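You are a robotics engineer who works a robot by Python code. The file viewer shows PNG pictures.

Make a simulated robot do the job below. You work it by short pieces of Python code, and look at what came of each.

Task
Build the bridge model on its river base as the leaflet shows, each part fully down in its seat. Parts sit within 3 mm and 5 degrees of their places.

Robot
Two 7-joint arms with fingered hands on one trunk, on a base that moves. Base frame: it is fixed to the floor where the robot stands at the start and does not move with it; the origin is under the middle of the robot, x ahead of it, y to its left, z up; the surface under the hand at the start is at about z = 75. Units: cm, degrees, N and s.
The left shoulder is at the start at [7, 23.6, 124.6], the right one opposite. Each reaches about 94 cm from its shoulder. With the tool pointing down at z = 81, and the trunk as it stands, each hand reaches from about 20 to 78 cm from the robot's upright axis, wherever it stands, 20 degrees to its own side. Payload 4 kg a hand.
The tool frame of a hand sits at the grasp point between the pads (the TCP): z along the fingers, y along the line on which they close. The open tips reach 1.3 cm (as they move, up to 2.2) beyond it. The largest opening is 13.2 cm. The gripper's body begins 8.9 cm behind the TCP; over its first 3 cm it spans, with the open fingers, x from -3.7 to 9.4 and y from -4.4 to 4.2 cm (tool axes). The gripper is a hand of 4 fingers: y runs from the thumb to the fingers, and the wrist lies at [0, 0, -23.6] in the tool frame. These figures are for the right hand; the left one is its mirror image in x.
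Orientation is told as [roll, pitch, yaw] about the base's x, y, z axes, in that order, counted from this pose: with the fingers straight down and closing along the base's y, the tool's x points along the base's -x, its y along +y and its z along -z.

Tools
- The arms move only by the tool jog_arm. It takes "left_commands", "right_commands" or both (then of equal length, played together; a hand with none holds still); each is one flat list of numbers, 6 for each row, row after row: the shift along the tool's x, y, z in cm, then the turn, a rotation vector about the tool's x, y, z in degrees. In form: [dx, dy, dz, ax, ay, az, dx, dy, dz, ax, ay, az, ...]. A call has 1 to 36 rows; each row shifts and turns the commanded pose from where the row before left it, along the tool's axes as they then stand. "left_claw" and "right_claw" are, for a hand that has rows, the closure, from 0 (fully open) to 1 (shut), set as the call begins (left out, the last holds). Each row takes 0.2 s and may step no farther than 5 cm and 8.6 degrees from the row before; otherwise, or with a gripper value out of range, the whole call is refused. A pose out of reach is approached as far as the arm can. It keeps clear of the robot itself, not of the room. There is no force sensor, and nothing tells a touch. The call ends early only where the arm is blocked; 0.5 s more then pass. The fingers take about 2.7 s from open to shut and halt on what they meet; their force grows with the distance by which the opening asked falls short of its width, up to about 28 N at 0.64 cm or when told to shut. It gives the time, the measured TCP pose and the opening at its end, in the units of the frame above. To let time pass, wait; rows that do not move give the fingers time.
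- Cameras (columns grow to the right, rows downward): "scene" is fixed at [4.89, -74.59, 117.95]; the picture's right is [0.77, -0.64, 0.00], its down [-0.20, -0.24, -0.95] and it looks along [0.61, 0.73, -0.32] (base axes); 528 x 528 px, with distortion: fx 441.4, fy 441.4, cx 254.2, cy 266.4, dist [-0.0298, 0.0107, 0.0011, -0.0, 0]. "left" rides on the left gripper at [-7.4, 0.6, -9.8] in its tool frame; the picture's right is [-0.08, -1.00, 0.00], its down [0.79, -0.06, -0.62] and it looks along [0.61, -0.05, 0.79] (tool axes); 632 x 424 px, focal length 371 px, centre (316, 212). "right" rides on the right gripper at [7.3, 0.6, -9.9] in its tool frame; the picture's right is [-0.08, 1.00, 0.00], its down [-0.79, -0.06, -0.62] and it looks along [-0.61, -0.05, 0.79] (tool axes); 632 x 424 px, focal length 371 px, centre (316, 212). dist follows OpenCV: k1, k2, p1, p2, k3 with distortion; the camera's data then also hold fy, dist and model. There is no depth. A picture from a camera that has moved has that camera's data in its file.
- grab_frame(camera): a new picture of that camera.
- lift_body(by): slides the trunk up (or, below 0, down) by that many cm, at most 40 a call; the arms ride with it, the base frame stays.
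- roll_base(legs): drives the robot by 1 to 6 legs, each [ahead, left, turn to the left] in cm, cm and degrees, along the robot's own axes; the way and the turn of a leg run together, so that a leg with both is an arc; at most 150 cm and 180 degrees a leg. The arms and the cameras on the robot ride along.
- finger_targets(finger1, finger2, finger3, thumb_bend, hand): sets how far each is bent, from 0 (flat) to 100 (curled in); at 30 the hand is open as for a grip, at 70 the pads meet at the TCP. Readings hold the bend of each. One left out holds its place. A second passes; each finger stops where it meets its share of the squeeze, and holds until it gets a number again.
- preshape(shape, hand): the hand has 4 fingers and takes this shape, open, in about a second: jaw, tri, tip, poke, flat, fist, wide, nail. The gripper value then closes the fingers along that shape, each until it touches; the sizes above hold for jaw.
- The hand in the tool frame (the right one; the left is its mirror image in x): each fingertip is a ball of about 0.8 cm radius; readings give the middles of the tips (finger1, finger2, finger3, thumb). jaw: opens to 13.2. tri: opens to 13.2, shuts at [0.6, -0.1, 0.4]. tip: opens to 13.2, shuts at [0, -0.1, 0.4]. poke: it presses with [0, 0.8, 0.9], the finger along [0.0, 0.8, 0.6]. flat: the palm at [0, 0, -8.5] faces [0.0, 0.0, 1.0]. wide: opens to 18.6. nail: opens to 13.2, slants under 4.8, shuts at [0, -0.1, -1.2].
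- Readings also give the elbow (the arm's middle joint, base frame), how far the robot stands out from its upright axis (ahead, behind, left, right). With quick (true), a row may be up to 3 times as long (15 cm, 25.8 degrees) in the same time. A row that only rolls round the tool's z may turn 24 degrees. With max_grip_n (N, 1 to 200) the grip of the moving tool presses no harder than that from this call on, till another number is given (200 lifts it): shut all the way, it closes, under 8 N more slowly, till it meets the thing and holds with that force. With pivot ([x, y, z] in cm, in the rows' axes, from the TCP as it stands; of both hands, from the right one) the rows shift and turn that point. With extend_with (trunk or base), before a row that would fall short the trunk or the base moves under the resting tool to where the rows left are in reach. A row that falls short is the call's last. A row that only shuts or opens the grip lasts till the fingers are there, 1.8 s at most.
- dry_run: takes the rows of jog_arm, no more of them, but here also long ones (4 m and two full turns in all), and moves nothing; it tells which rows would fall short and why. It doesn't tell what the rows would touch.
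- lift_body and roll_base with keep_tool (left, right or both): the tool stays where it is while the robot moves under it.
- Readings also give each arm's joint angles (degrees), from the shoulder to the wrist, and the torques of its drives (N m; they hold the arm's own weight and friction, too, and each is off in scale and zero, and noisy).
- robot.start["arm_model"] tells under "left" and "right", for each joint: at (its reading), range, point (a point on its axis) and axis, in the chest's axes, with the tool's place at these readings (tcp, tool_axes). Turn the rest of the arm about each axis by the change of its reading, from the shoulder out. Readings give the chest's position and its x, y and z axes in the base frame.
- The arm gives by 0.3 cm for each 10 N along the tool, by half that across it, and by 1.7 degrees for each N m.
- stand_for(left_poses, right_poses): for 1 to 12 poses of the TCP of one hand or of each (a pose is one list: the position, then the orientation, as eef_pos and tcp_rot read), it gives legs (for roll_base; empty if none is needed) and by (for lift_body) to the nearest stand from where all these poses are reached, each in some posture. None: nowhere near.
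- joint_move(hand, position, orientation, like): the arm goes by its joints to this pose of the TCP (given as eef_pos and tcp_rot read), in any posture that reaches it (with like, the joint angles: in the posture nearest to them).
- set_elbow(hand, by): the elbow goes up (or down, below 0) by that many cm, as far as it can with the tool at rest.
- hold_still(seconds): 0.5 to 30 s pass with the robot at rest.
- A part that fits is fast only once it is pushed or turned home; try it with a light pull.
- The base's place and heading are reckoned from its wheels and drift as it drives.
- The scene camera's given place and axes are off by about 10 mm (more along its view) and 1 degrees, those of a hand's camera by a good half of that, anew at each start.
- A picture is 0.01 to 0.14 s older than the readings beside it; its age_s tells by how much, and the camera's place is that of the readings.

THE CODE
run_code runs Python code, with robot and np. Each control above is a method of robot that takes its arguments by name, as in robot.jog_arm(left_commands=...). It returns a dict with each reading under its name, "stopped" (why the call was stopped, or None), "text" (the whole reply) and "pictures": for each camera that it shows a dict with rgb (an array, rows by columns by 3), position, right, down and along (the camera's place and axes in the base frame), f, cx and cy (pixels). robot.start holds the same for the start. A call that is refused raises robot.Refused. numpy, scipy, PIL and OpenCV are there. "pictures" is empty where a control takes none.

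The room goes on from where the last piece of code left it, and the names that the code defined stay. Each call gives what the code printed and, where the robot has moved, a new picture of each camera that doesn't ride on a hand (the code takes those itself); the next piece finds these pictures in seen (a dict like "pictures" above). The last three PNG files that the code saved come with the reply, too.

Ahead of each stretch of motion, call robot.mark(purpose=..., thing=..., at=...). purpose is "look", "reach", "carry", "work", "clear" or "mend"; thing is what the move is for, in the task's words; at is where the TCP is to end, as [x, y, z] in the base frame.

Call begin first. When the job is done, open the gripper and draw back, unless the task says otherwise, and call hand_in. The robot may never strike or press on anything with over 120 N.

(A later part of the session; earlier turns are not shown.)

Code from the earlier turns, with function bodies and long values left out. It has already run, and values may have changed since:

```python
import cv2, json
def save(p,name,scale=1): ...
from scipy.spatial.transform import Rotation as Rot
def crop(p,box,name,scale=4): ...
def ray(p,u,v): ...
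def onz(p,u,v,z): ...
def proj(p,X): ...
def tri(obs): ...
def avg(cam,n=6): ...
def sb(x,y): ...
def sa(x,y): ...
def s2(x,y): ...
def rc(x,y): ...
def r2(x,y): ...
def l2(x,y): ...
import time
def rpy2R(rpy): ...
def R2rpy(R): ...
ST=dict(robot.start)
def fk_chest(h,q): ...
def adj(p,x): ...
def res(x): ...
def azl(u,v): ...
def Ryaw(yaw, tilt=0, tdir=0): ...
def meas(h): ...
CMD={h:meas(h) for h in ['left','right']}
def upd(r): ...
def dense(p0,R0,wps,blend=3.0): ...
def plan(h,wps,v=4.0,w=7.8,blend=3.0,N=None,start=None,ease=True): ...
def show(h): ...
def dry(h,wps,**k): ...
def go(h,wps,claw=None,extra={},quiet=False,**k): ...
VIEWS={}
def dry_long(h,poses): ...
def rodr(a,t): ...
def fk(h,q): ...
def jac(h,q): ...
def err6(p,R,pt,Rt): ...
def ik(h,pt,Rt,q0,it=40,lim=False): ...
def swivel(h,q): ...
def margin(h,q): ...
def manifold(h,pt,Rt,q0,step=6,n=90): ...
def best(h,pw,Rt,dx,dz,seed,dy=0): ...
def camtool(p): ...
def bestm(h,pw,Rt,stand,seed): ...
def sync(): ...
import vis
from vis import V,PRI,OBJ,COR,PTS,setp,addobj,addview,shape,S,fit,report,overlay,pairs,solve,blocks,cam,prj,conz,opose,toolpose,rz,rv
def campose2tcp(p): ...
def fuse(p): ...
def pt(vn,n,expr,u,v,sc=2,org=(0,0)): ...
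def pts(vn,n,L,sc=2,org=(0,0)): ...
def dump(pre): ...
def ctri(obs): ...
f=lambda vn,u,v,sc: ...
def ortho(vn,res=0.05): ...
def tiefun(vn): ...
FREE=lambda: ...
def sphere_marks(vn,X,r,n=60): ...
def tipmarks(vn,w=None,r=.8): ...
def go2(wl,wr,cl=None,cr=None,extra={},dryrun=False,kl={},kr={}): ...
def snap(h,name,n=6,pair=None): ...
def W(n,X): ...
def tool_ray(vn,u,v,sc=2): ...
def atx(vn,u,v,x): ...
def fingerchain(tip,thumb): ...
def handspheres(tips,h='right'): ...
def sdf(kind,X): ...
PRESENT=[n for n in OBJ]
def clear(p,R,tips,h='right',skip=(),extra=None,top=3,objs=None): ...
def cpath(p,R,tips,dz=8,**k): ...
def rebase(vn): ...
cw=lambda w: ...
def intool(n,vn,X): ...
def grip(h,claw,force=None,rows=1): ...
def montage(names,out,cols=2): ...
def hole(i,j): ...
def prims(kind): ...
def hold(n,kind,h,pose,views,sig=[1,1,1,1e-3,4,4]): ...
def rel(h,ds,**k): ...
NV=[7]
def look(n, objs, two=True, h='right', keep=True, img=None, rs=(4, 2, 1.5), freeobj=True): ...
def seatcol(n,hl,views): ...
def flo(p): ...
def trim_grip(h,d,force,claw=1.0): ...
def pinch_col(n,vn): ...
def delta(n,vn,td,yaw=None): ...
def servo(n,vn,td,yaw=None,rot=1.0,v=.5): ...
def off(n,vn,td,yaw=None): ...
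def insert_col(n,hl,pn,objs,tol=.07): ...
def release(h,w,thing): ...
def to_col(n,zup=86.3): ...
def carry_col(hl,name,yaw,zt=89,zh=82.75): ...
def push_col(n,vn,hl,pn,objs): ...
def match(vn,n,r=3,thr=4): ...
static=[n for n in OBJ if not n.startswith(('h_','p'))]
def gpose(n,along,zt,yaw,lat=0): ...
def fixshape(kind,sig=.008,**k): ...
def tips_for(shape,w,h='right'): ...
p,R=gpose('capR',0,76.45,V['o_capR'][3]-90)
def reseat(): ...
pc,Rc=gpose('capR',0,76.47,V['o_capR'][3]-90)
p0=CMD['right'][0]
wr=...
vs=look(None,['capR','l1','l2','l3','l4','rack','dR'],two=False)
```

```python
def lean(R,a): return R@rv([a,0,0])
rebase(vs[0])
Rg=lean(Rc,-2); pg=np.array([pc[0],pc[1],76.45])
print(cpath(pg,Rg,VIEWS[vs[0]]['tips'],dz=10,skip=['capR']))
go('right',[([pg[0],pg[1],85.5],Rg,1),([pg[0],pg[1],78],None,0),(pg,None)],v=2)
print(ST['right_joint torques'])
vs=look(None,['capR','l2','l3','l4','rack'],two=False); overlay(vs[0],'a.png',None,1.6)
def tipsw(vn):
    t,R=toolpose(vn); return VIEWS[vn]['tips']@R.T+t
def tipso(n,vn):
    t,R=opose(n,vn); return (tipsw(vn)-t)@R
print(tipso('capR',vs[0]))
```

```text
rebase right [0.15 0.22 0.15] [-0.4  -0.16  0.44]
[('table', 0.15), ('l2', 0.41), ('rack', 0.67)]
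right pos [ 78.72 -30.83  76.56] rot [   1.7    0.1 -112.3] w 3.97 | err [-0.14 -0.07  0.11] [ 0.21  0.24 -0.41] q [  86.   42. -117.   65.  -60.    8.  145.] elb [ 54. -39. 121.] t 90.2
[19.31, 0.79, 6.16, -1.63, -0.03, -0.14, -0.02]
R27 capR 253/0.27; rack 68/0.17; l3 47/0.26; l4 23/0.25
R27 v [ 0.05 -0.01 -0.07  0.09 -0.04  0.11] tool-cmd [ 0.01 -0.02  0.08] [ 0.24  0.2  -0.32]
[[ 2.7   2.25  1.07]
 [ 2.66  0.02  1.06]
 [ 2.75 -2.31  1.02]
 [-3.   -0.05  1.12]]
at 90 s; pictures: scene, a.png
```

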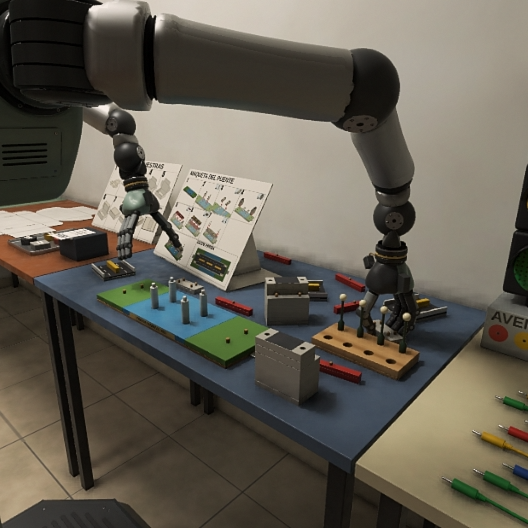

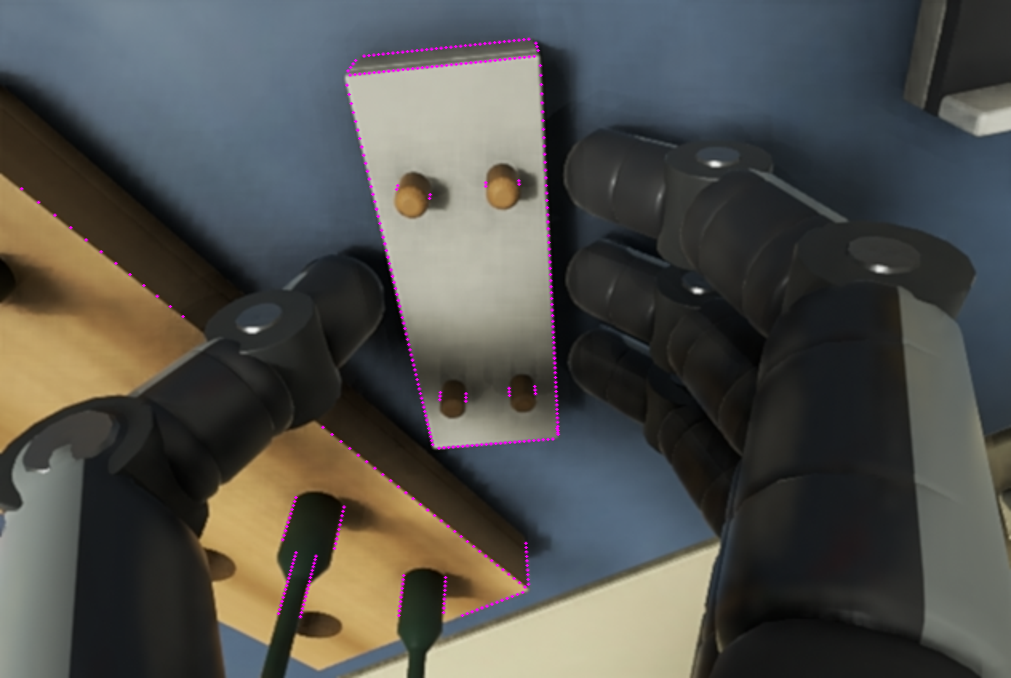

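```python
trim_grip('right',np.array([.05,-.02,-.14]),10)
def tohand(n,src,vn,h,sig=[.5,.5,.5,5,4,4]):
    t,R=opose(src); tt,Rt=toolpose(vn); Rt=Rt@vis.FLIP; Rl=Rt.T@R; tl=Rt.T@(t-tt)
    z=Rl[:,2]; a=np.degrees(np.cross([0,0,1.],z)); a*=np.arcsin(np.linalg.norm(np.radians(a)))/max(np.linalg.norm(np.radians(a)),1e-9); Rz=rv(a).T@Rl
    addobj(n,OBJ[src]['kind'],[*tl,np.degrees(np.arctan2(Rz[1,0],Rz[0,0])),a[0],a[1]],[],fix=sig,hand=h); print('in hand from table',V['o_'+n])
vs=look(None,['l2','l3','l4','rack'],two=False)
tohand('h_capR','capR',vs[0],'right'); OBJ['h_capR']['views']=vs
fit(pairs(vs,['h_capR']),['o_h_capR'],rs=(5,3,2,1.5)); print(V['o_h_capR'],vis.COV['o_h_capR']); report(pairs(vs))
print(tipso('h_capR',vs[0])); overlay(vs[0],'a.png',(100,0,500,330),2.5)
```

```text
right pos [ 78.72 -30.87  76.58] rot [   1.6    0.1 -112.3] w 2.82 | err [-0.19 -0.09  0.27] [ 0.24  0.33 -0.41] q [  86.   42. -117.   65.  -60.    8.  145.] elb [ 54. -39. 121.] t 91.0
[[2.4, 1.98, 0.61], [-0.06, 2.0, 0.53], [-2.34, 1.94, 0.39], [0.01, -2.67, 0.45]] [63.0, 63.0, 63.0, 60.0]
R28 rack 72/0.04; l3 49/0.26; l4 24/0.21
R28 v [ 0.04 -0.03 -0.08  0.05 -0.03  0.02] tool-cmd [-0.04 -0.05  0.23] [ 0.27  0.38 -0.4 ]
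in hand from table [-0.05 -0.07 -1.5  90.4  -1.54 -0.1 ]
[-0.02 -0.04 -1.57 90.63 -1.19 -0.61] [0.02 0.02 0.04 0.24 0.77 0.39]
R28 rack 72/0.04; l3 49/0.26; l4 24/0.21; h_capR 123/0.17
[[ 2.03  2.35  1.03]
 [ 2.02 -0.11  1.08]
 [ 1.93 -2.39  1.2 ]
 [-2.65  0.01  1.07]]
at 91 s; pictures: scene, a.png
```

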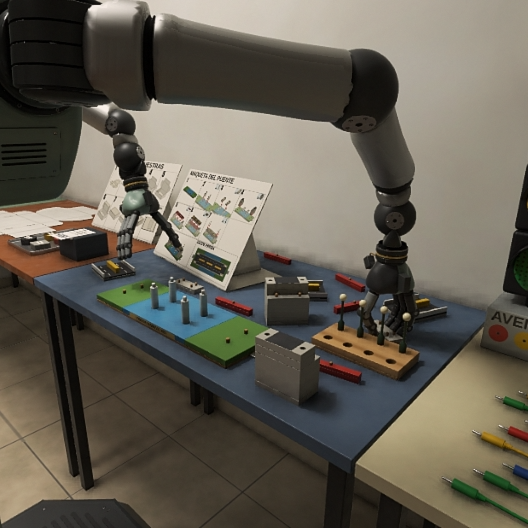

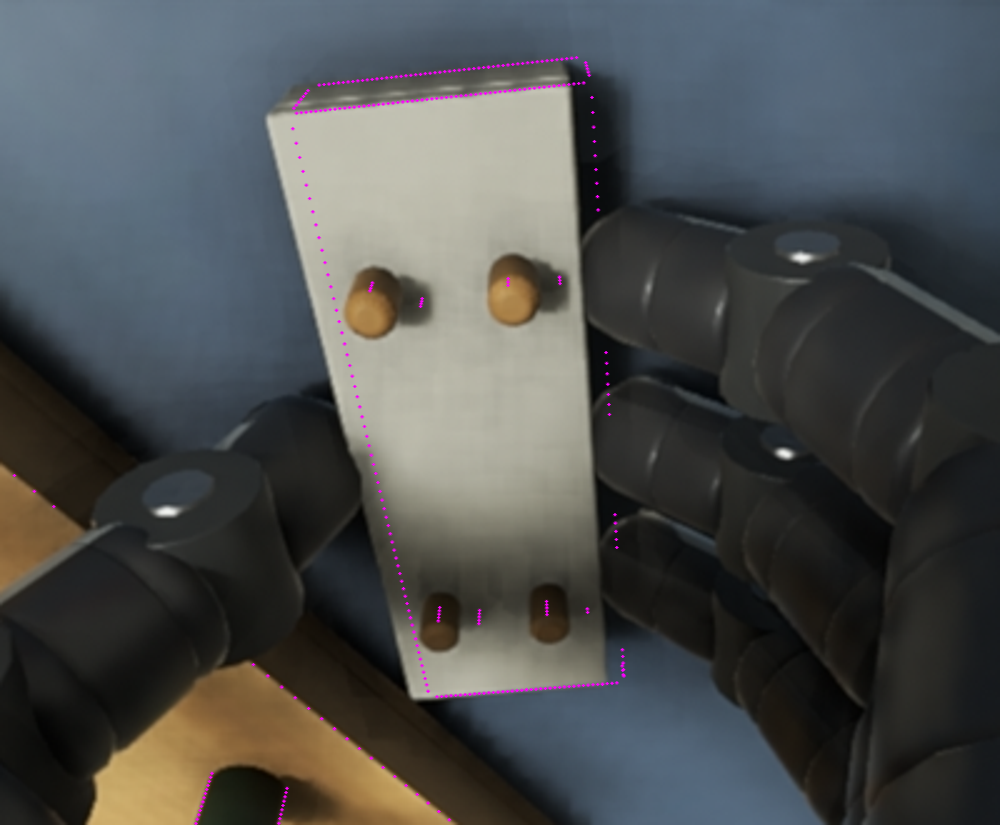

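```python
def gimg(p):
    if 'gr' not in p:
        im=cv2.GaussianBlur(p['rgb'].astype(np.float32),(0,0),1.0); p['gr']=(cv2.Sobel(im,cv2.CV_32F,1,0)/8,cv2.Sobel(im,cv2.CV_32F,0,1)/8)
    return p['gr']
def coarse(n,vs,rng=(.5,.5,0,0),step=(.06,.06,.08,.7)):
    import itertools
    data=[(vn,*vis.samples(vn,n,3)) for vn in vs]; o0=V['o_'+n].copy(); bestv=-1
    J=[]
    for vn,ci,tt,uv,nr in data:
        Jv=[]
        for k in range(4):
            V['o_'+n]=o0.copy();V['o_'+n][k]+=.01; Jv.append((vis.model_uv(vn,n,ci,tt)-uv)/.01 if len(ci) else uv)
        J.append(np.array(Jv))
    G=np.array(list(itertools.product(*[np.arange(-np.floor(r/s),np.floor(r/s)+1)*s for r,s in zip(rng,step)]))); sc=np.zeros(len(G))
    for (vn,ci,tt,uv,nr),Jv in zip(data,J):
        if not len(ci): continue
        gx,gy=gimg(VIEWS[vn]); q=np.rint(uv[None]+np.einsum('gk,kni->gni',G,Jv)).astype(int); u=np.clip(q[...,0],0,gx.shape[1]-1);v=np.clip(q[...,1],0,gx.shape[0]-1)
        sc+=np.sqrt(np.linalg.norm(gx[v,u]*nr[None,:,0,None]+gy[v,u]*nr[None,:,1,None],axis=-1)).sum(1)
    V['o_'+n]=o0; V['o_'+n][:4]+=G[sc.argmax()]; PRI['o_'+n][0][:4]=V['o_'+n][:4]
coarse('h_capR',vs,(.4,.6,0,2)); fit(pairs(vs,['h_capR']),['o_h_capR'],rs=(3,2,1.5)); print(V['o_h_capR'],vis.COV['o_h_capR']); report(pairs(vs)); print(tipso('h_capR',vs[0]))
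def handR(n):
    o=V['o_'+n]; return vis.FLIP@rv([o[4],o[5],0])@rz(o[3]), vis.FLIP@o[:3]
def tool_for(n,td,yaw):
    Rl,tl=handR(n); R=rz(yaw)@Rl.T; return np.array(td)-R@tl,R
BY=lambda:V['o_base'][3]
def seat(x,y,z): return W('base',[x,y,S('base')['H']+z])
seatCR=seat(-5.5,0,5.0)
pt_,Rt_=tool_for('h_capR',seatCR+[0,0,1.35],BY()); print(pt_,R2rpy(Rt_))
p0=CMD['right'][0]
wr=[([p0[0],p0[1],88],None,1),([p0[0]-4,p0[1]+4,88.5],None,2),([pt_[0],pt_[1],88],Rt_,2.5),(pt_+[0,0,.5],None,0),(pt_,None)]
dry('right',wr)
```

```text
[-0.01 -0.33 -1.57 90.3  -2.35 -0.65] [0.01 0.01 0.02 0.06 0.39 0.19]
R28 rack 72/0.04; l3 49/0.26; l4 24/0.21; h_capR 229/0.20
[[ 2.28  2.36  1.08]
 [ 2.29 -0.1   1.14]
 [ 2.21 -2.38  1.25]
 [-2.38 -0.    1.02]]
[51.2  -2.24 84.72] [2.35 0.65 6.97]
22 every row is in reach
right fingertips at the last pose, as now bent (base frame): [[48.8, -0.4, 84.2], [51.1, -0.2, 84.3], [53.4, 0.1, 84.3], [51.6, -4.8, 84.2]]
at 91 s; pictures: scene
```

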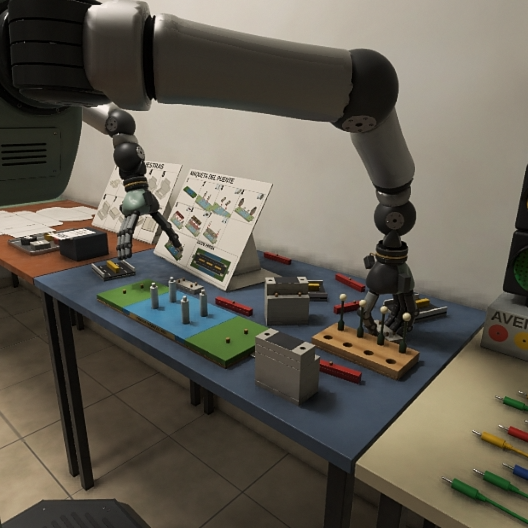

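```python
robot.mark(purpose="carry",thing="right pier cap",at=flo(pt_-[0,0,1.35]))
PRESENT.remove('capR')
go('right',[([p0[0],p0[1],79],None,0)],v=1.2,quiet=True)
go('right',wr)
def look(n,objs,two=True,h='right',keep=False,rs=(4,2,1.5),cs=None):
    NV[0]+=1; o='left' if h=='right' else 'right'
    a=h[0].upper()+str(NV[0]); snap(h,a,8); vs=[a]
    if two: b=o[0].upper()+str(NV[0]); snap(o,b,8,pair=a); VIEWS[a]['pair2']=b; vs.append(b)
    for m in objs: OBJ[m]['views']+=vs
    if n: OBJ[n]['views']=(OBJ[n]['views'] if keep else [])+vs
    fit(pairs(vs,objs),['v_'+v for v in vs],rs=rs)
    if n:
        if cs: coarse(n,vs,cs)
        ov=OBJ[n]['views']; fit(pairs(vs)+pairs([v for v in ov if v not in vs],[n]),['v_'+v for v in vs]+['o_'+n],rs=(3,2,1.5))
    report(pairs(vs)); print(a,'v',V['v_'+a],'tool-cmd',toolpose(a)[0]-CMD[h][0],np.degrees(Rot.from_matrix(toolpose(a)[1]@CMD[h][1].T).as_rotvec()))
    if n: print(n,V['o_'+n],'+-',vis.COV.get('o_'+n))
    return vs
PIERS=['pRF','pRN','pLF','pLN']
ob=['base','g5','abB','capL']+PIERS
vs=look('h_capR',ob,cs=(.3,.3,.3,1.5)); off('h_capR',vs[0],seatCR,BY())
overlay(vs[0],'a.png',None,1.8);overlay(vs[1],'b.png',(170,200,350,380),6)
```

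```text
right pos [51.19 -2.03 84.75] rot [2.5 0.5 6.6] w 2.92 | err [-0.01  0.21  0.03] [ 0.17 -0.13 -0.37] q [  97.   25. -115.  127.  -66.   -8.   99.] elb [ 57. -29. 127.] t 96.8
R29 base 103/0.20; abB 63/0.11; capL 4/0.39; g5 36/0.15; pLN 118/0.18; h_capR 247/0.16
L29 base 275/0.15; abB 205/0.26; capL 171/0.13; g5 71/0.11; pRF 57/0.24; pRN 58/0.50; pLF 74/0.38; pLN 75/0.47; h_capR 50/0.22
R29 v [-0.05 -0.    0.05 -0.02 -0.06  0.08] tool-cmd [-0.07  0.19  0.04] [ 0.23 -0.21 -0.32]
h_capR [-0.04 -0.26 -1.48 90.23 -1.98 -0.04] +- [0.01 0.01 0.01 0.06 0.33 0.14]
offset [-0.1   0.26  1.48] rot [ 0.52  0.45 -0.38]
at 97 s; pictures: scene, a.png, b.png
```

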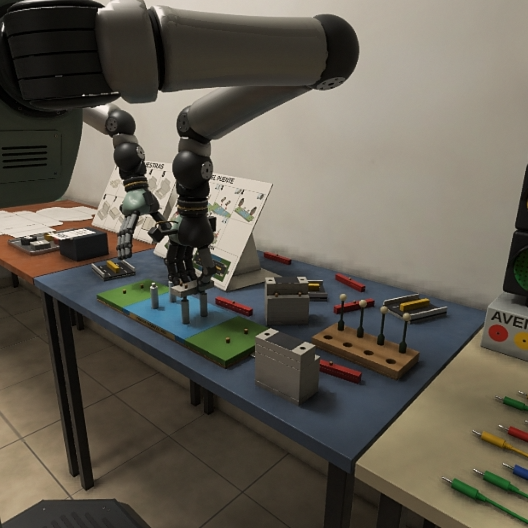

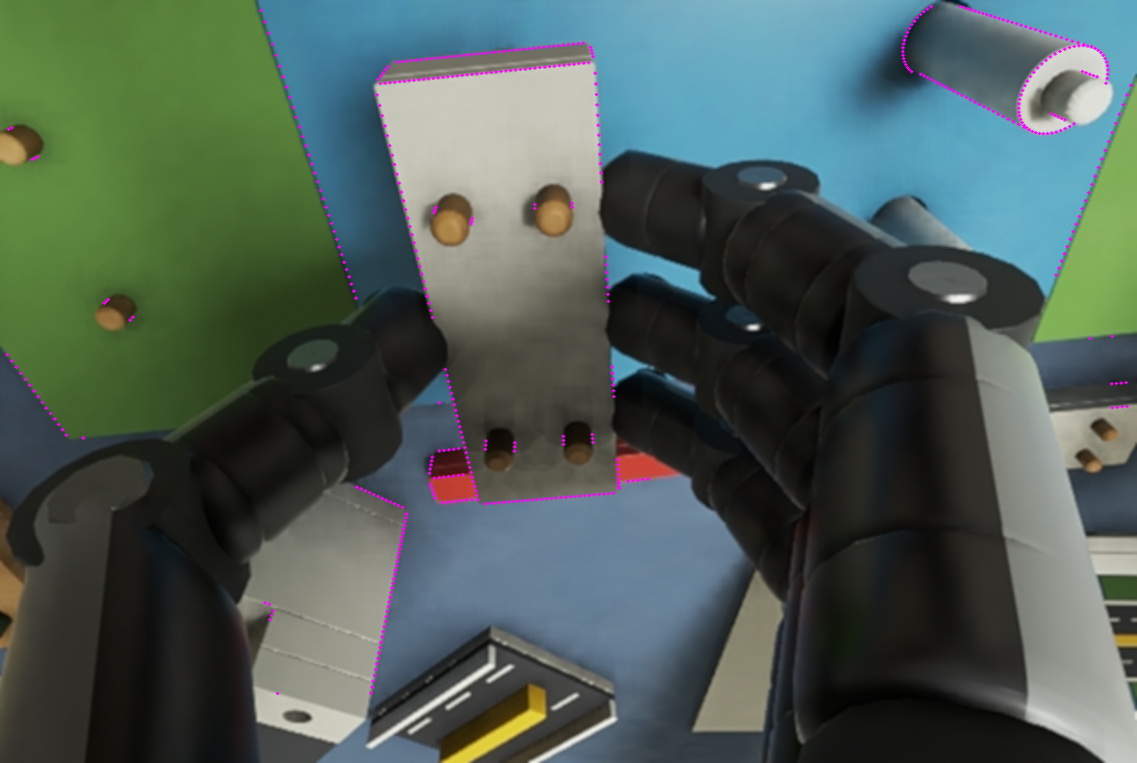

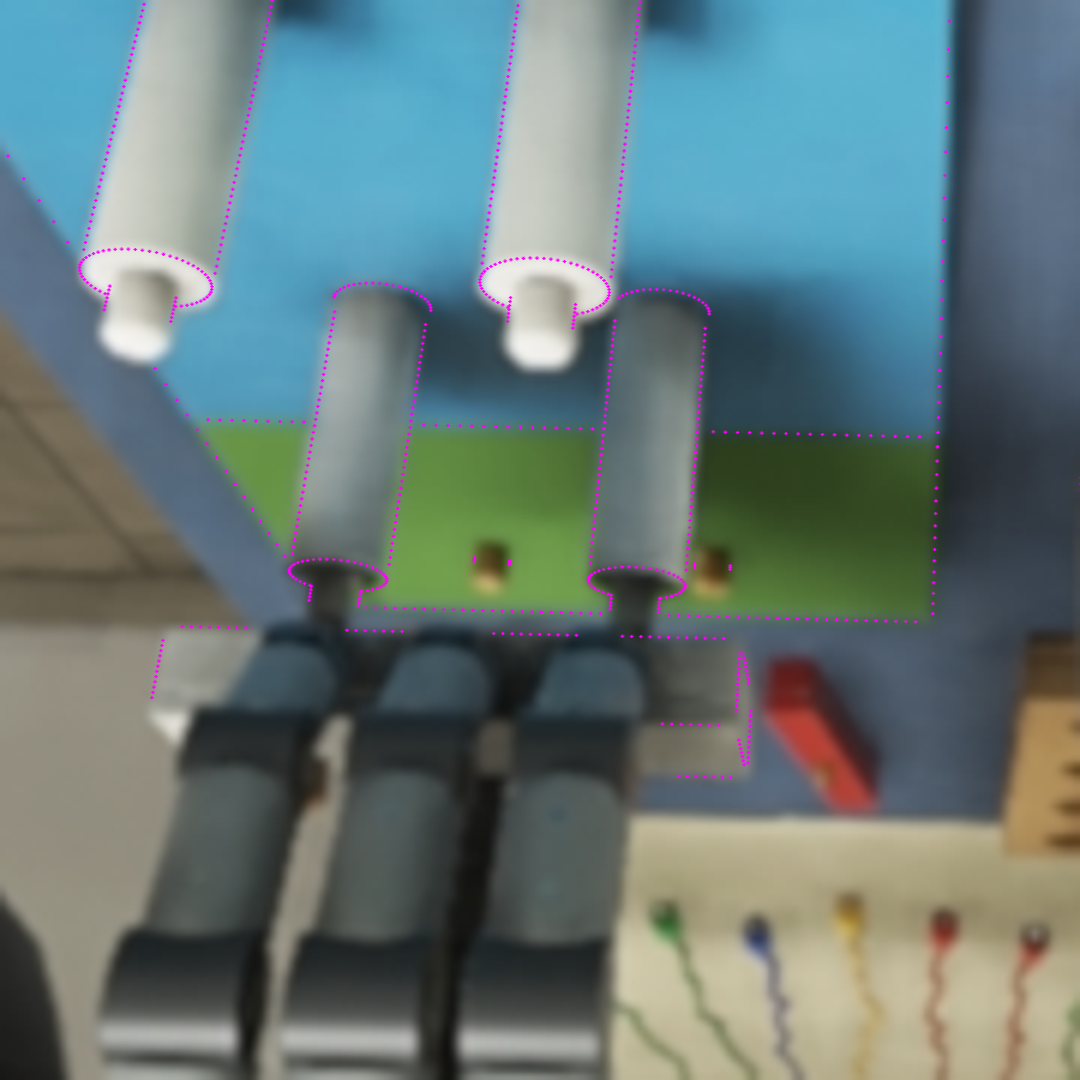

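```python
for n in PIERS: PRI['o_'+n][1][:]=[.04,.04,.1,1e-3,.3,.3]
fit(pairs(['L26b']+vs),['v_'+v for v in ['L26b']+vs]+['o_'+n for n in PIERS]+['o_h_capR'],rs=(2,1.5)); report(pairs(['L26b']+vs))
tb,Rb=opose('base')
def inbase(X): tb,Rb=opose('base'); return Rb.T@(np.array(X)-tb)-[0,0,S('base')['H']]
for n in PIERS: print(n,inbase(W(n,[0,0,5])),V['o_'+n][4:])
seatCR=(W('pRF',[0,0,5])+W('pRN',[0,0,5]))/2; off('h_capR',vs[0],seatCR,BY())
```

```text
L26b base 275/0.15; abB 213/0.28; capL 173/0.08; g5 71/0.11; pRF 56/0.18; pRN 56/0.16; pLF 75/0.16; pLN 75/0.13
R29 base 100/0.09; abB 63/0.22; capL 5/0.11; g5 35/0.15; pLN 118/0.18; h_capR 248/0.14
L29 base 274/0.13; abB 206/0.28; capL 172/0.12; g5 71/0.11; pRF 57/0.13; pRN 58/0.17; pLF 74/0.21; pLN 75/0.15; h_capR 50/0.23
pRF [-5.5  -2.48  5.01] [ 0.04 -0.09]
pRN [-5.48  2.55  4.99] [-0.03 -0.2 ]
pLF [ 5.5  -2.54  5.  ] [-0.1  -0.05]
pLN [5.48 2.44 4.99] [-0.05  0.1 ]
offset [-0.02  0.25  1.48] rot [ 0.57  0.6  -0.45]
at 97 s; pictures: none, as the robot has not moved
```

```python
def servo(n,vn,td,yaw=None,rot=1.0,v=.5,gain=1.0,then=None):
    h=OBJ[n]['hand']; t,d,dR=delta(n,vn,td,yaw); r=np.degrees(Rot.from_matrix(dR).as_rotvec())*rot; dR=rv(r); d=d*[gain,gain,1]
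    tt,_=toolpose(vn); move=d+dR@(tt-t)-(tt-t)
    print('servo d',d,'rot',r); w=[(CMD[h][0]+move,dR@CMD[h][1],0)]
    if then is not None: w.append((w[0][0]+then,None,0))
    go(h,w,v=v,w=3,quiet=True)
servo('h_capR',vs[0],seatCR+[0,0,.98],BY(),rot=.7,gain=.8)
vs=look('h_capR',ob); e,r=off('h_capR',vs[0],seatCR,BY())
```

```text
servo d [ 0.02 -0.2  -0.5 ] rot [-0.4  -0.42  0.32]
R30 base 98/0.09; abB 63/0.27; capL 6/0.20; g5 37/0.14; pLN 114/0.18; h_capR 250/0.13
L30 base 250/0.15; abB 201/0.26; capL 174/0.10; g5 71/0.14; pRF 55/0.19; pRN 55/0.19; pLF 75/0.20; pLN 75/0.11; h_capR 50/0.19
R30 v [-0.01 -0.02 -0.    0.01 -0.02 -0.06] tool-cmd [0.06 0.11 0.06] [ 0.32 -0.05 -0.21]
h_capR [-0.05 -0.25 -1.47 90.22 -1.93  0.05] +- [0.01 0.01 0.01 0.06 0.34 0.14]
offset [ 0.08 -0.02  1.01] rot [0.24 0.28 0.04]
at 98 s; pictures: scene
```

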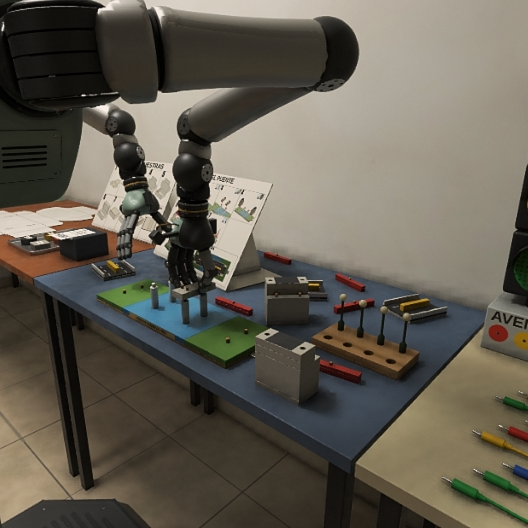

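```python
print(ST['right_joint torques'])
rel('right',[np.array([-.05,.01,-.2]),np.array([0,0,-.98])],v=.3)
print(ST['right_joint torques'])
vs=look('h_capR',ob,cs=(.2,.2,.4,1.5)); e,r=off('h_capR',vs[0],seatCR,BY())
overlay(vs[1],'b.png',(170,200,350,380),5)
```

```text
[16.4, 0.39, 7.35, 1.06, 0.06, -0.04, 0.03]
right pos [51.21 -2.3  83.2 ] rot [2.2 0.2 7.2] w 2.93 | err [0.05 0.13 0.16] [ 0.31 -0.04 -0.08] q [  95.   25. -116.  126.  -66.  -10.   97.] elb [ 58. -29. 125.] t 99.0
[15.41, 0.36, 6.41, 0.93, 0.03, 0.04, -0.01]
R31 base 90/0.08; abB 57/0.24; capL 1/0.67; g5 82/0.15; pLN 97/0.17; h_capR 250/0.12
L31 base 242/0.16; abB 204/0.30; capL 173/0.10; g5 71/0.11; pRF 32/0.13; pRN 32/0.08; pLF 75/0.22; pLN 75/0.15; h_capR 48/0.20
R31 v [ 0.05 -0.    0.04 -0.01  0.   -0.03] tool-cmd [0.07 0.11 0.21] [ 0.32 -0.08 -0.18]
h_capR [-0.05 -0.26 -1.41 90.14 -2.2  -0.22] +- [0.01 0.01 0.01 0.06 0.35 0.14]
offset [ 0.04 -0.02  0.04] rot [ 0.02 -0.06 -0.01]
at 99 s; pictures: scene, b.png
```

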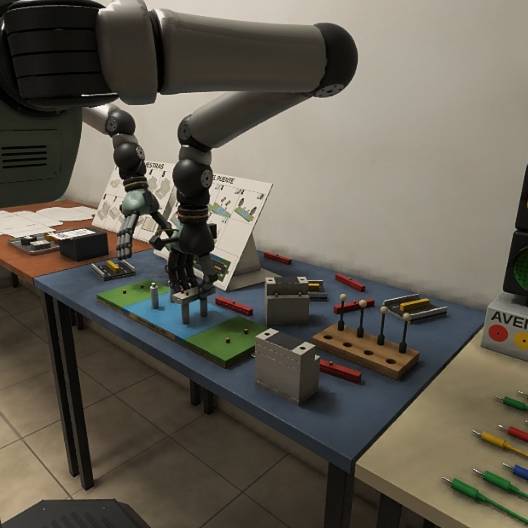

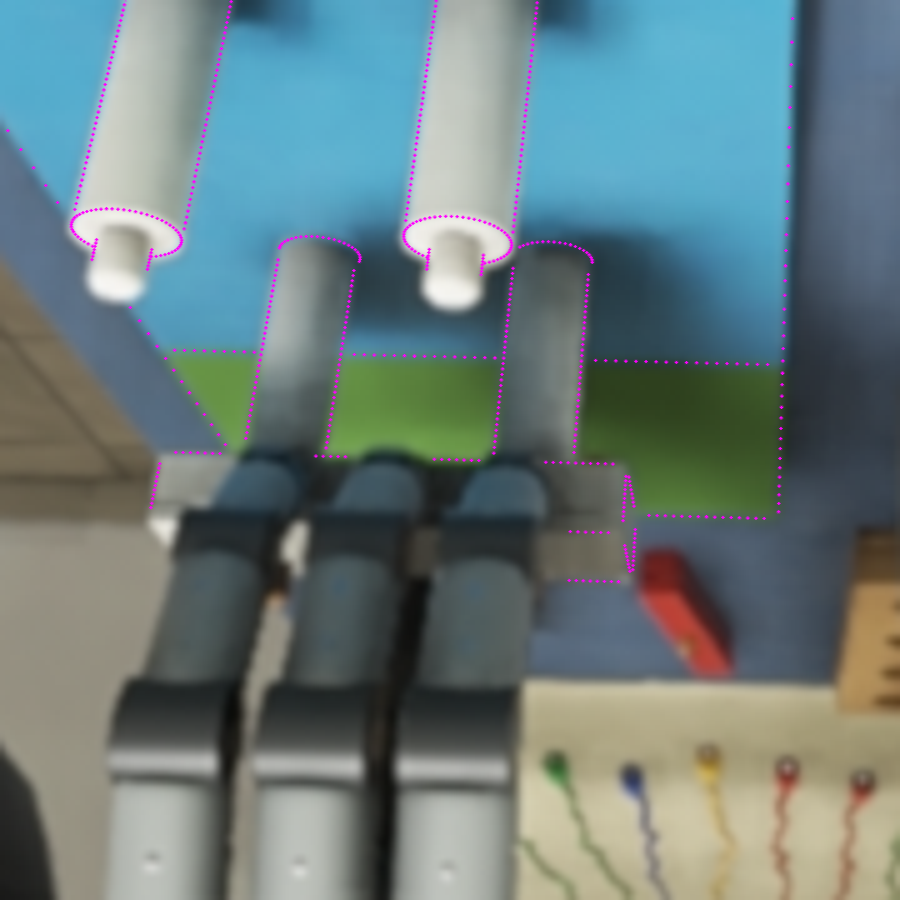

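```python
def place_obj(n,kind,pos,yaw,sig=[.08,.08,.15,1,1,1]):
    addobj(n,kind,[pos[0],pos[1],pos[2]-V['zt'][0],yaw,0,0],[],fix=sig); PRESENT.append(n)
place_obj('CR','cap',seatCR,BY())
release('right',4.6,'right pier cap')
pl,Rl=gpose('capL',0,76.42,V['o_capL'][3]+90); Rl=lean(Rl,-2)
pa=W('abA',[-.83,-1.0,9.04-1.3+.5]); Ra=lean(Ryaw(V['o_abA'][3]+90),-1.5); print(pa)
print(cpath(pl,Rl,tips_for('jaw',3.9,'left'),h='left',skip=['capL']),cpath(pa,Ra,tips_for('jaw',5.2)))
p0=CMD['right'][0]
wr=[([p0[0],p0[1],89],None,2),([pa[0],pa[1],89.5],Ra,1.5),([pa[0],pa[1],88],None)]
wl=[([pl[0],pl[1],85],Rl,1.5),([pl[0],pl[1],82],None)]
go2(wl,wr,dryrun=True)
```

```text
right pos [51.19 -2.3  83.12] rot [2.2 0.3 7.2] w 4.48 | err [0.03 0.13 0.08] [ 0.29  0.06 -0.08] q [  95.   25. -116.  126.  -66.  -10.   97.] elb [ 58. -29. 125.] t 100.5
[[2.27, 3.08, 0.53], [0.0, 3.01, 0.53], [-2.38, 3.07, 0.56], [0.02, -3.27, 0.39]] [56.0, 56.0, 56.0, 57.0]
[ 49.65 -32.33  83.28]
[('table', -0.0), ('base', 0.64), ('pLF', 5.34)] [('abA', 0.5), ('table', 6.86), ('g1', 7.09)]
15 every row is in reach
left fingertips at the last pose, as now bent (base frame): [[53.9, 18.4, 81.7], [54.2, 16.2, 81.7], [54.5, 13.9, 81.7], [69.1, 18.1, 81.2]]
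right fingertips at the last pose, as now bent (base frame): [[46.8, -35.0, 87.5], [46.6, -32.8, 87.5], [46.1, -30.5, 87.5], [52.8, -31.8, 87.4]]
at 100 s; pictures: scene
```

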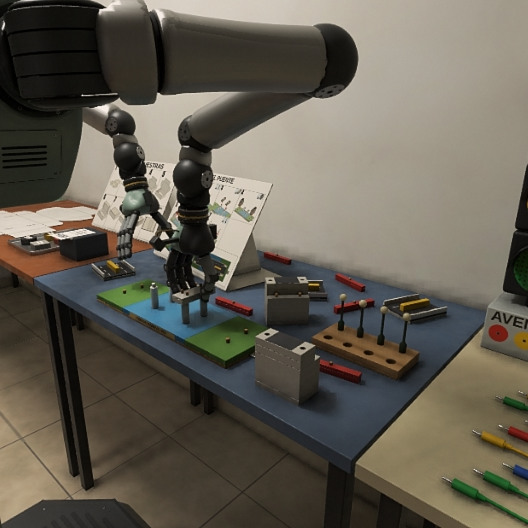

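```python
robot.mark(purpose="reach",thing="left pier cap",at=flo(pl))
go2(wl,wr,cl=cw(3.9),cr=cw(5.4))
vl=look(None,['capL','g5','base','abB'],two=False,h='left'); print(ST['left_fingertips'])
vr=look(None,['abA','base','g1','g5']+PIERS,two=False)
OBJ['CR']['views']=vr+vl; fit(pairs(vr+vl,['CR']),['o_CR'],rs=(2,1.5)); print(inbase(W('CR',[0,0,0])),V['o_CR'])
overlay(vl[0],'a.png',None,1.5);overlay(vr[0],'b.png',None,1.8)
```

```text
left pos [61.66 17.09 81.96] rot [ 2.1  0.1 97.5] w 3.85 | err [ 0.05 -0.09 -0.04] [-0.11  0.09  0.1 ] q [  98.   19. -123.   99.  -59.    5.  -11.] elb [ 51.  39. 128.] t 104.5
right pos [ 49.54 -32.19  87.89] rot [ 1.4 -0.4 99. ] w 5.31 | err [-0.11  0.14 -0.11] [ 0.41 -0.04 -0.23] q [ 112.   86. -124.  136.  -81.   -7.  -43.] elb [ 33. -54. 125.] t 104.5
L32 base 46/0.12; abB 37/0.37; capL 192/0.11; g5 139/0.22
L32 v [-0.05 -0.03  0.04 -0.03 -0.03  0.01] tool-cmd [-0.05 -0.16 -0.04] [-0.1   0.1   0.07]
[[-2.35, 2.71, 0.41], [0.0, 2.7, 0.49], [2.26, 2.67, 0.48], [-0.03, -2.86, 0.45]]
R33 base 187/0.24; abA 480/0.33; g1 141/0.14; g5 80/0.07; pRF 20/0.22; pRN 22/0.15
R33 v [-0.   -0.05  0.05  0.05 -0.04  0.02] tool-cmd [-0.04  0.02 -0.07] [ 0.51 -0.13 -0.27]
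[-5.49  0.04  5.  ] [51.16 -2.51  6.75 97.25  0.    0.  ]
at 105 s; pictures: scene, a.png, b.png
```

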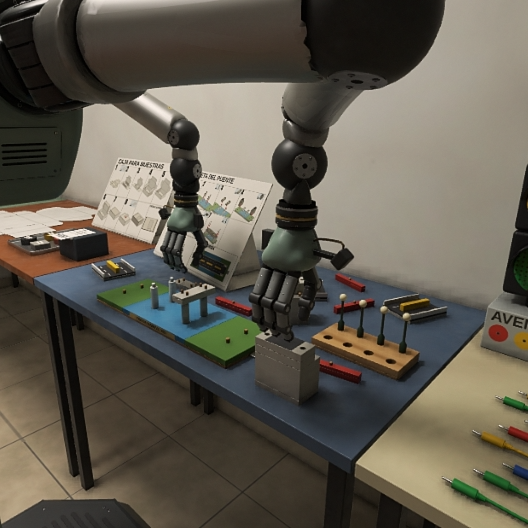

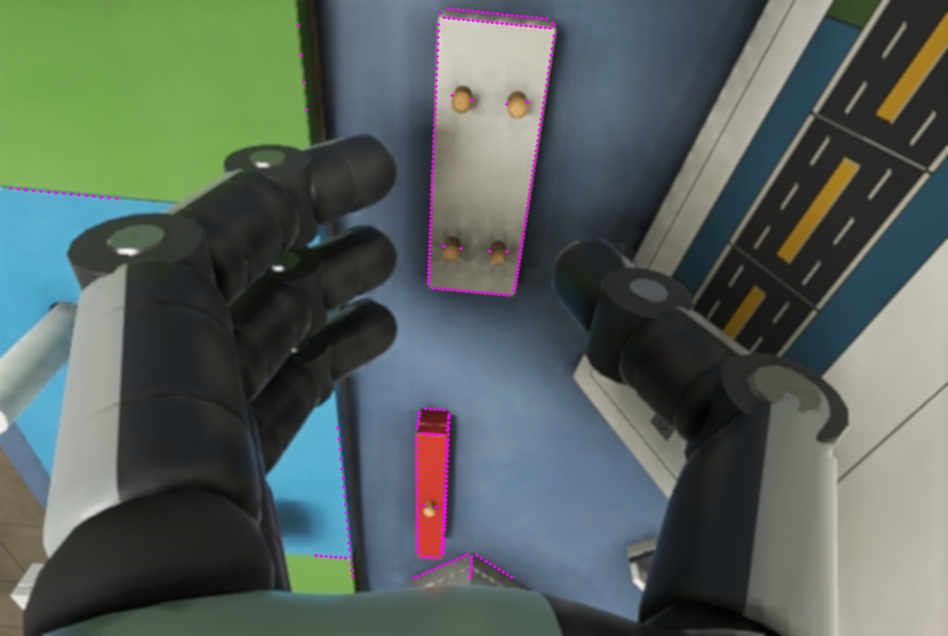

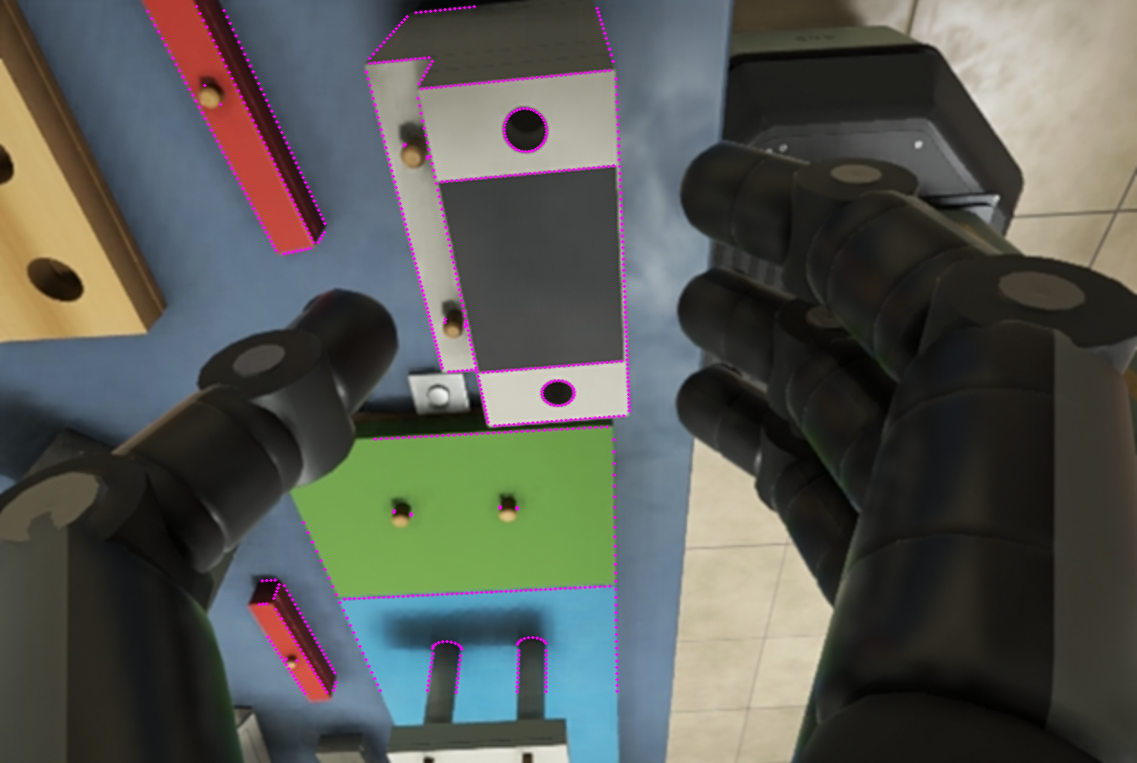

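```python
rebase(vl[0])
pl,Rl=gpose('capL',0,76.46,V['o_capL'][3]+90,lat=-.08); Rl=lean(Rl,-1)
go('left',[([pl[0],pl[1],79],Rl,1),(pl,None)],v=1.8)
vl=look(None,['capL','g5','base'],two=False,h='left'); print(tipso('capL',vl[0]),ST['left_joint torques'])
T=tipso('capL',vl[0]); dz=.93-T[:3,2].mean(); print(dz)
trim_grip('left',np.array([0,0,min(0,dz)]),10)
vl=look(None,['g5','base'],two=False,h='left')
tohand('h_capL','capL',vl[0],'left'); OBJ['h_capL']['views']=vl
coarse('h_capL',vl,(.4,.6,0,2)); fit(pairs(vl,['h_capL']),['o_h_capL'],rs=(3,2,1.5)); print(V['o_h_capL'],vis.COV['o_h_capL']); report(pairs(vl)); print(tipso('h_capL',vl[0]))
overlay(vl[0],'a.png',(100,0,500,330),2.5)
```

```text
rebase left [-0.05 -0.16 -0.04] [-0.1   0.1   0.07]
left pos [61.51 17.3  76.45] rot [ 0.6 -0.2 97.6] w 3.84 | err [-0.02  0.13 -0.01] [ 0.25 -0.37  0.2 ] q [  93.   16. -126.   95.  -54.    0.  -12.] elb [ 51.  38. 124.] t 106.0
L34 base 8/0.08; capL 234/0.17; g5 61/0.15
L34 v [-0.05 -0.04  0.03 -0.03 -0.01 -0.01] tool-cmd [-0.01  0.06  0.07] [ 0.2  -0.31  0.09]
[[-2.8   2.4   1.12]
 [-2.79  0.05  1.04]
 [-2.75 -2.21  1.04]
 [ 2.77  0.09  1.01]] [26.85, 0.27, 5.51, -1.33, 0.01, -0.12, -0.16]
-0.13656768883349668
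left pos [61.58 17.22 76.37] rot [ 0.4 -0.2 97.6] w 2.71 | err [0.05 0.05 0.05] [ 0.28 -0.57  0.2 ] q [  93.   17. -126.   95.  -54.    0.  -12.] elb [ 51.  38. 124.] t 106.8
[[-2.24, 1.98, 0.5], [-0.03, 1.96, 0.6], [2.33, 2.06, 0.6], [0.01, -2.68, 0.39]] [62.0, 62.0, 62.0, 60.0]
L35 base 8/0.19; g5 60/0.23
L35 v [-0.01  0.    0.09 -0.11 -0.05  0.01] tool-cmd [0.09 0.01 0.17] [ 0.1  -0.62  0.15]
in hand from table [  0.     0.    -1.46 -90.15  -0.37   0.02]
[ -0.07  -0.32  -1.56 -89.84  -0.98   0.5 ] [0.01 0.02 0.03 0.09 0.58 0.24]
L35 base 8/0.19; g5 60/0.23; h_capL 207/0.17
[[-2.27  2.31  1.12]
 [-2.26  0.1   1.  ]
 [-2.37 -2.26  0.98]
 [ 2.38  0.05  1.13]]
at 107 s; pictures: scene, a.png
```

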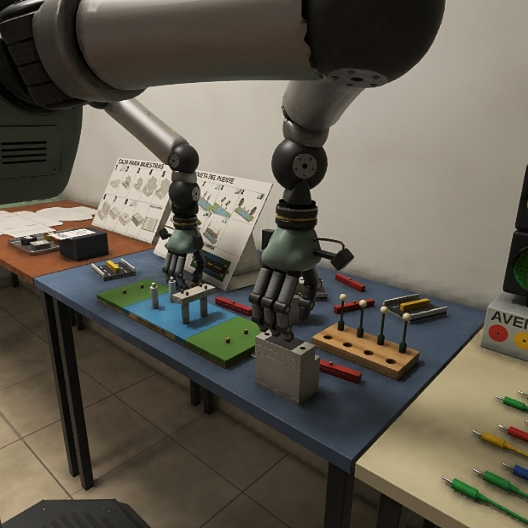

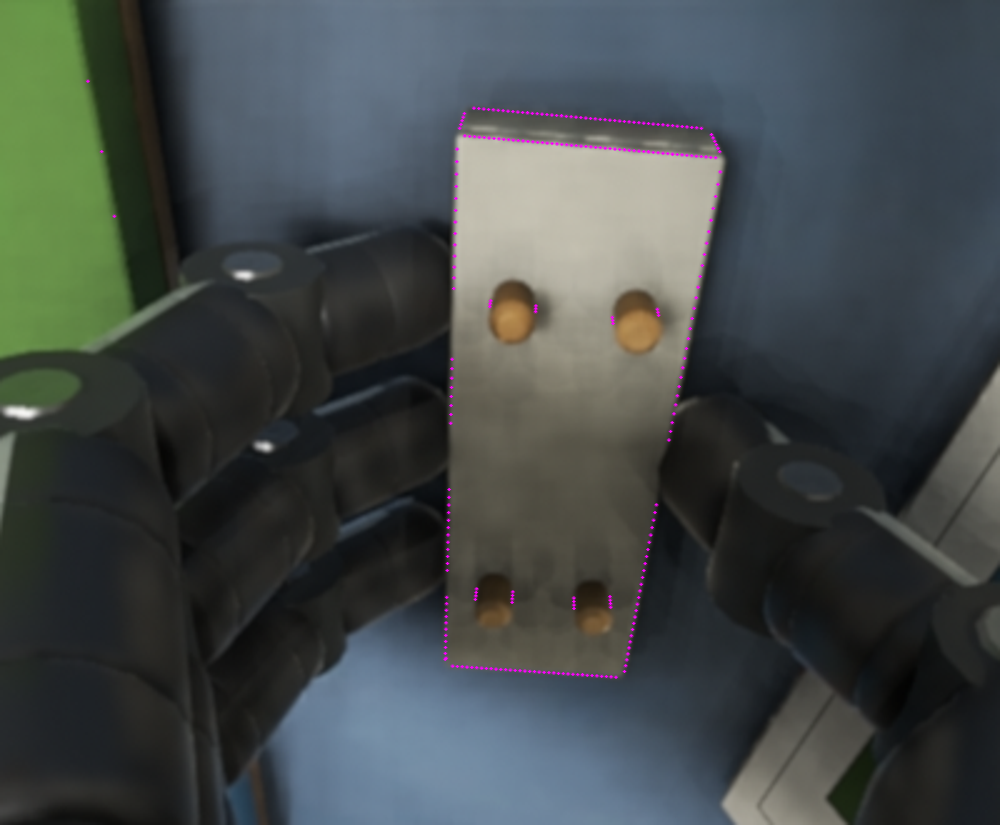

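```python
def loosen(kind,sig=.05): PRI['s_'+kind][1][:]=np.maximum(PRI['s_'+kind][1],sig)
loosen('cap');loosen('girder');loosen('abut')
def bundle(rs=(1.5,)):
    st=[n for n in OBJ if not OBJ[n]['hand']]; prs=pairs(None,st)
    used=set(['zt','leaf']+[k for vn,n in prs for k in vis.camkeys(vn)+vis.okeys(n,vn)]+['v_L2','v_L3'])
    t0=time.time(); fit(prs,[k for k in V if k in used],rs=rs); print('bundle',round(time.time()-t0))
bundle(); dump(('he','zt','s_b','s_a','s_ca','s_g','o_base','o_abA','o_abB'))
tohand('h_capL','capL',vl[0],'left',sig=[.5,.5,.03,5,.7,.3]); OBJ['h_capL']['views']=vl
coarse('h_capL',vl,(.4,.6,0,2)); fit(pairs(vl,['h_capL']),['o_h_capL'],rs=(3,2,1.5)); print(V['o_h_capL'],vis.COV['o_h_capL']); report(pairs(vl))
seatCL=(W('pLF',[0,0,5])+W('pLN',[0,0,5]))/2; print(inbase(seatCL))
pt_,Rt_=tool_for('h_capL',seatCL+[0,0,1.25],BY()); print(pt_,R2rpy(Rt_))
p0=CMD['left'][0]
wl=[([p0[0],p0[1],86.5],None,3),([pt_[0],pt_[1],87],Rt_,1.5),(pt_+[0,0,.5],None,0),(pt_,None)]
dry('left',wl)
```

```text
bundle 10
he_left [-0.23 -0.   -1.52 -0.15  0.04 -0.13  0.  ] +-[0.02 0.02 0.04 0.02 0.02 0.03 0.  ]
he_right [-0.46  0.66 -0.29  0.11  0.23  0.27  0.  ] +-[0.01 0.01 0.04 0.02 0.02 0.03 0.  ]
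he_scene [ 0.4  -1.05 -0.46 -0.43 -0.24 -0.14  0.  ] +-[0.07 0.06 0.07 0.03 0.03 0.04 0.  ]
zt [75.04] +-[0.04]
s_base {'L': 22.46, 'W': 7.48, 'H': 1.76, 'riv': 10.97, 'hx': 5.5, 'hy': 2.5, 'hr': 0.86, 'px': 17.98, 'py': 2.49, 'pr': 0.4, 'ph': 0.63} 
s_abut {'D': 2.79, 'W': 4.49, 'H': 9.06, 'Hl': 6.35, 'xs': 1.14, 'hx': -0.9, 'hy': 3.5, 'hr': 0.44, 'rd': 2.6, 'px': 2.02, 'py': 2.51, 'pr': 0.3, 'ph': 0.69} 
s_cap {'a': 1.59, 'b': 4.49, 'h': 1.35, 'px': 0.8, 'py': 2.5, 'pr': 0.3, 'ph': 0.58} 
s_girder {'a': 5.4, 'b': 0.7, 'h': 1.54, 'pr': 0.31, 'ph': 0.44} 
o_base [50.49  2.96  0.   97.26  0.    0.  ] +-[0.01 0.01 0.   0.02 0.01 0.01]
o_abA [ 50.29 -31.19   0.     9.2    0.     0.  ] +-[0.01 0.01 0.   0.06 0.01 0.01]
o_abB [  68.46  -12.4     0.   -125.86    0.      0.  ] +-[0.01 0.01 0.   0.05 0.01 0.01]
in hand from table [  0.02   0.02  -1.43 -90.14  -0.37   0.04]
[ -0.03  -0.28  -1.47 -89.8   -0.35   0.14] [0.01 0.01 0.02 0.09 0.45 0.18]
L35 base 8/0.18; g5 60/0.20; h_capL 209/0.19
[ 5.48 -0.05  5.  ]
[49.86  8.14 84.52] [   0.35   -0.14 -172.94]
16 every row is in reach
left fingertips at the last pose, as now bent (base frame): [[47.8, 5.9, 83.8], [50.1, 6.2, 83.8], [52.4, 6.5, 83.8], [49.5, 10.9, 84.0]]
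at 107 s; pictures: scene
```

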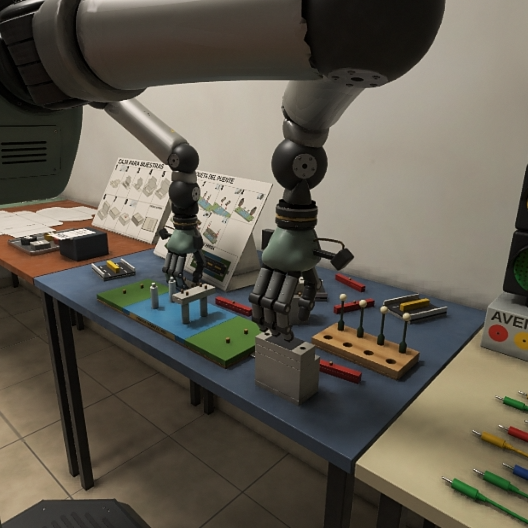

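```python
robot.mark(purpose="carry",thing="left pier cap",at=flo(pt_-[0,0,1.25]))
PRESENT.remove('capL')
go('left',[([p0[0],p0[1],78.5],None,0)],v=1.2,quiet=True)
go('left',wl)
PRI['o_h_capL']=(V['o_h_capL'].copy(),np.array([.3,.3,.05,3,1,.5]))
ob=['base','g5','pRF','pRN']
vs=look('h_capL',ob,two=False,h='left',cs=(.3,.3,0,1.5)); off('h_capL',vs[0],seatCL,BY())
def look_scene(n,a,objs):
    b='S'+a[1:]; snap('scene',b,10,pair=a)
    for m in objs+[n]: OBJ[m]['views'].append(b)
    return b
b=look_scene('h_capL',vs[0],['base','pLF','pLN','CR'])
overlay(vs[0],'a.png',None,1.6);overlay(b,'b.png',(130,260,220,330),11)
```

```text
left pos [49.98  8.24 84.41] rot [   0.1   -0.1 -173. ] w 2.83 | err [ 0.12  0.1  -0.11] [ 0.26 -0.   -0.06] q [  95.   12. -112.  119.  -69.   -6.  105.] elb [ 52.  34. 126.] t 112.1
L36 base 137/0.24; pRF 8/0.13; pRN 43/0.35; h_capL 231/0.16
L36 v [ 0.03  0.05  0.07 -0.03  0.02 -0.04] tool-cmd [ 0.06  0.12 -0.02] [ 0.23 -0.03 -0.09]
h_capL [ -0.06  -0.21  -1.45 -89.96  -1.21   0.5 ] +- [0.01 0.01 0.02 0.08 0.43 0.17]
offset [0.1  0.07 1.25] rot [ 1.13 -0.28 -0.25]
at 112 s; pictures: scene, a.png, b.png
```

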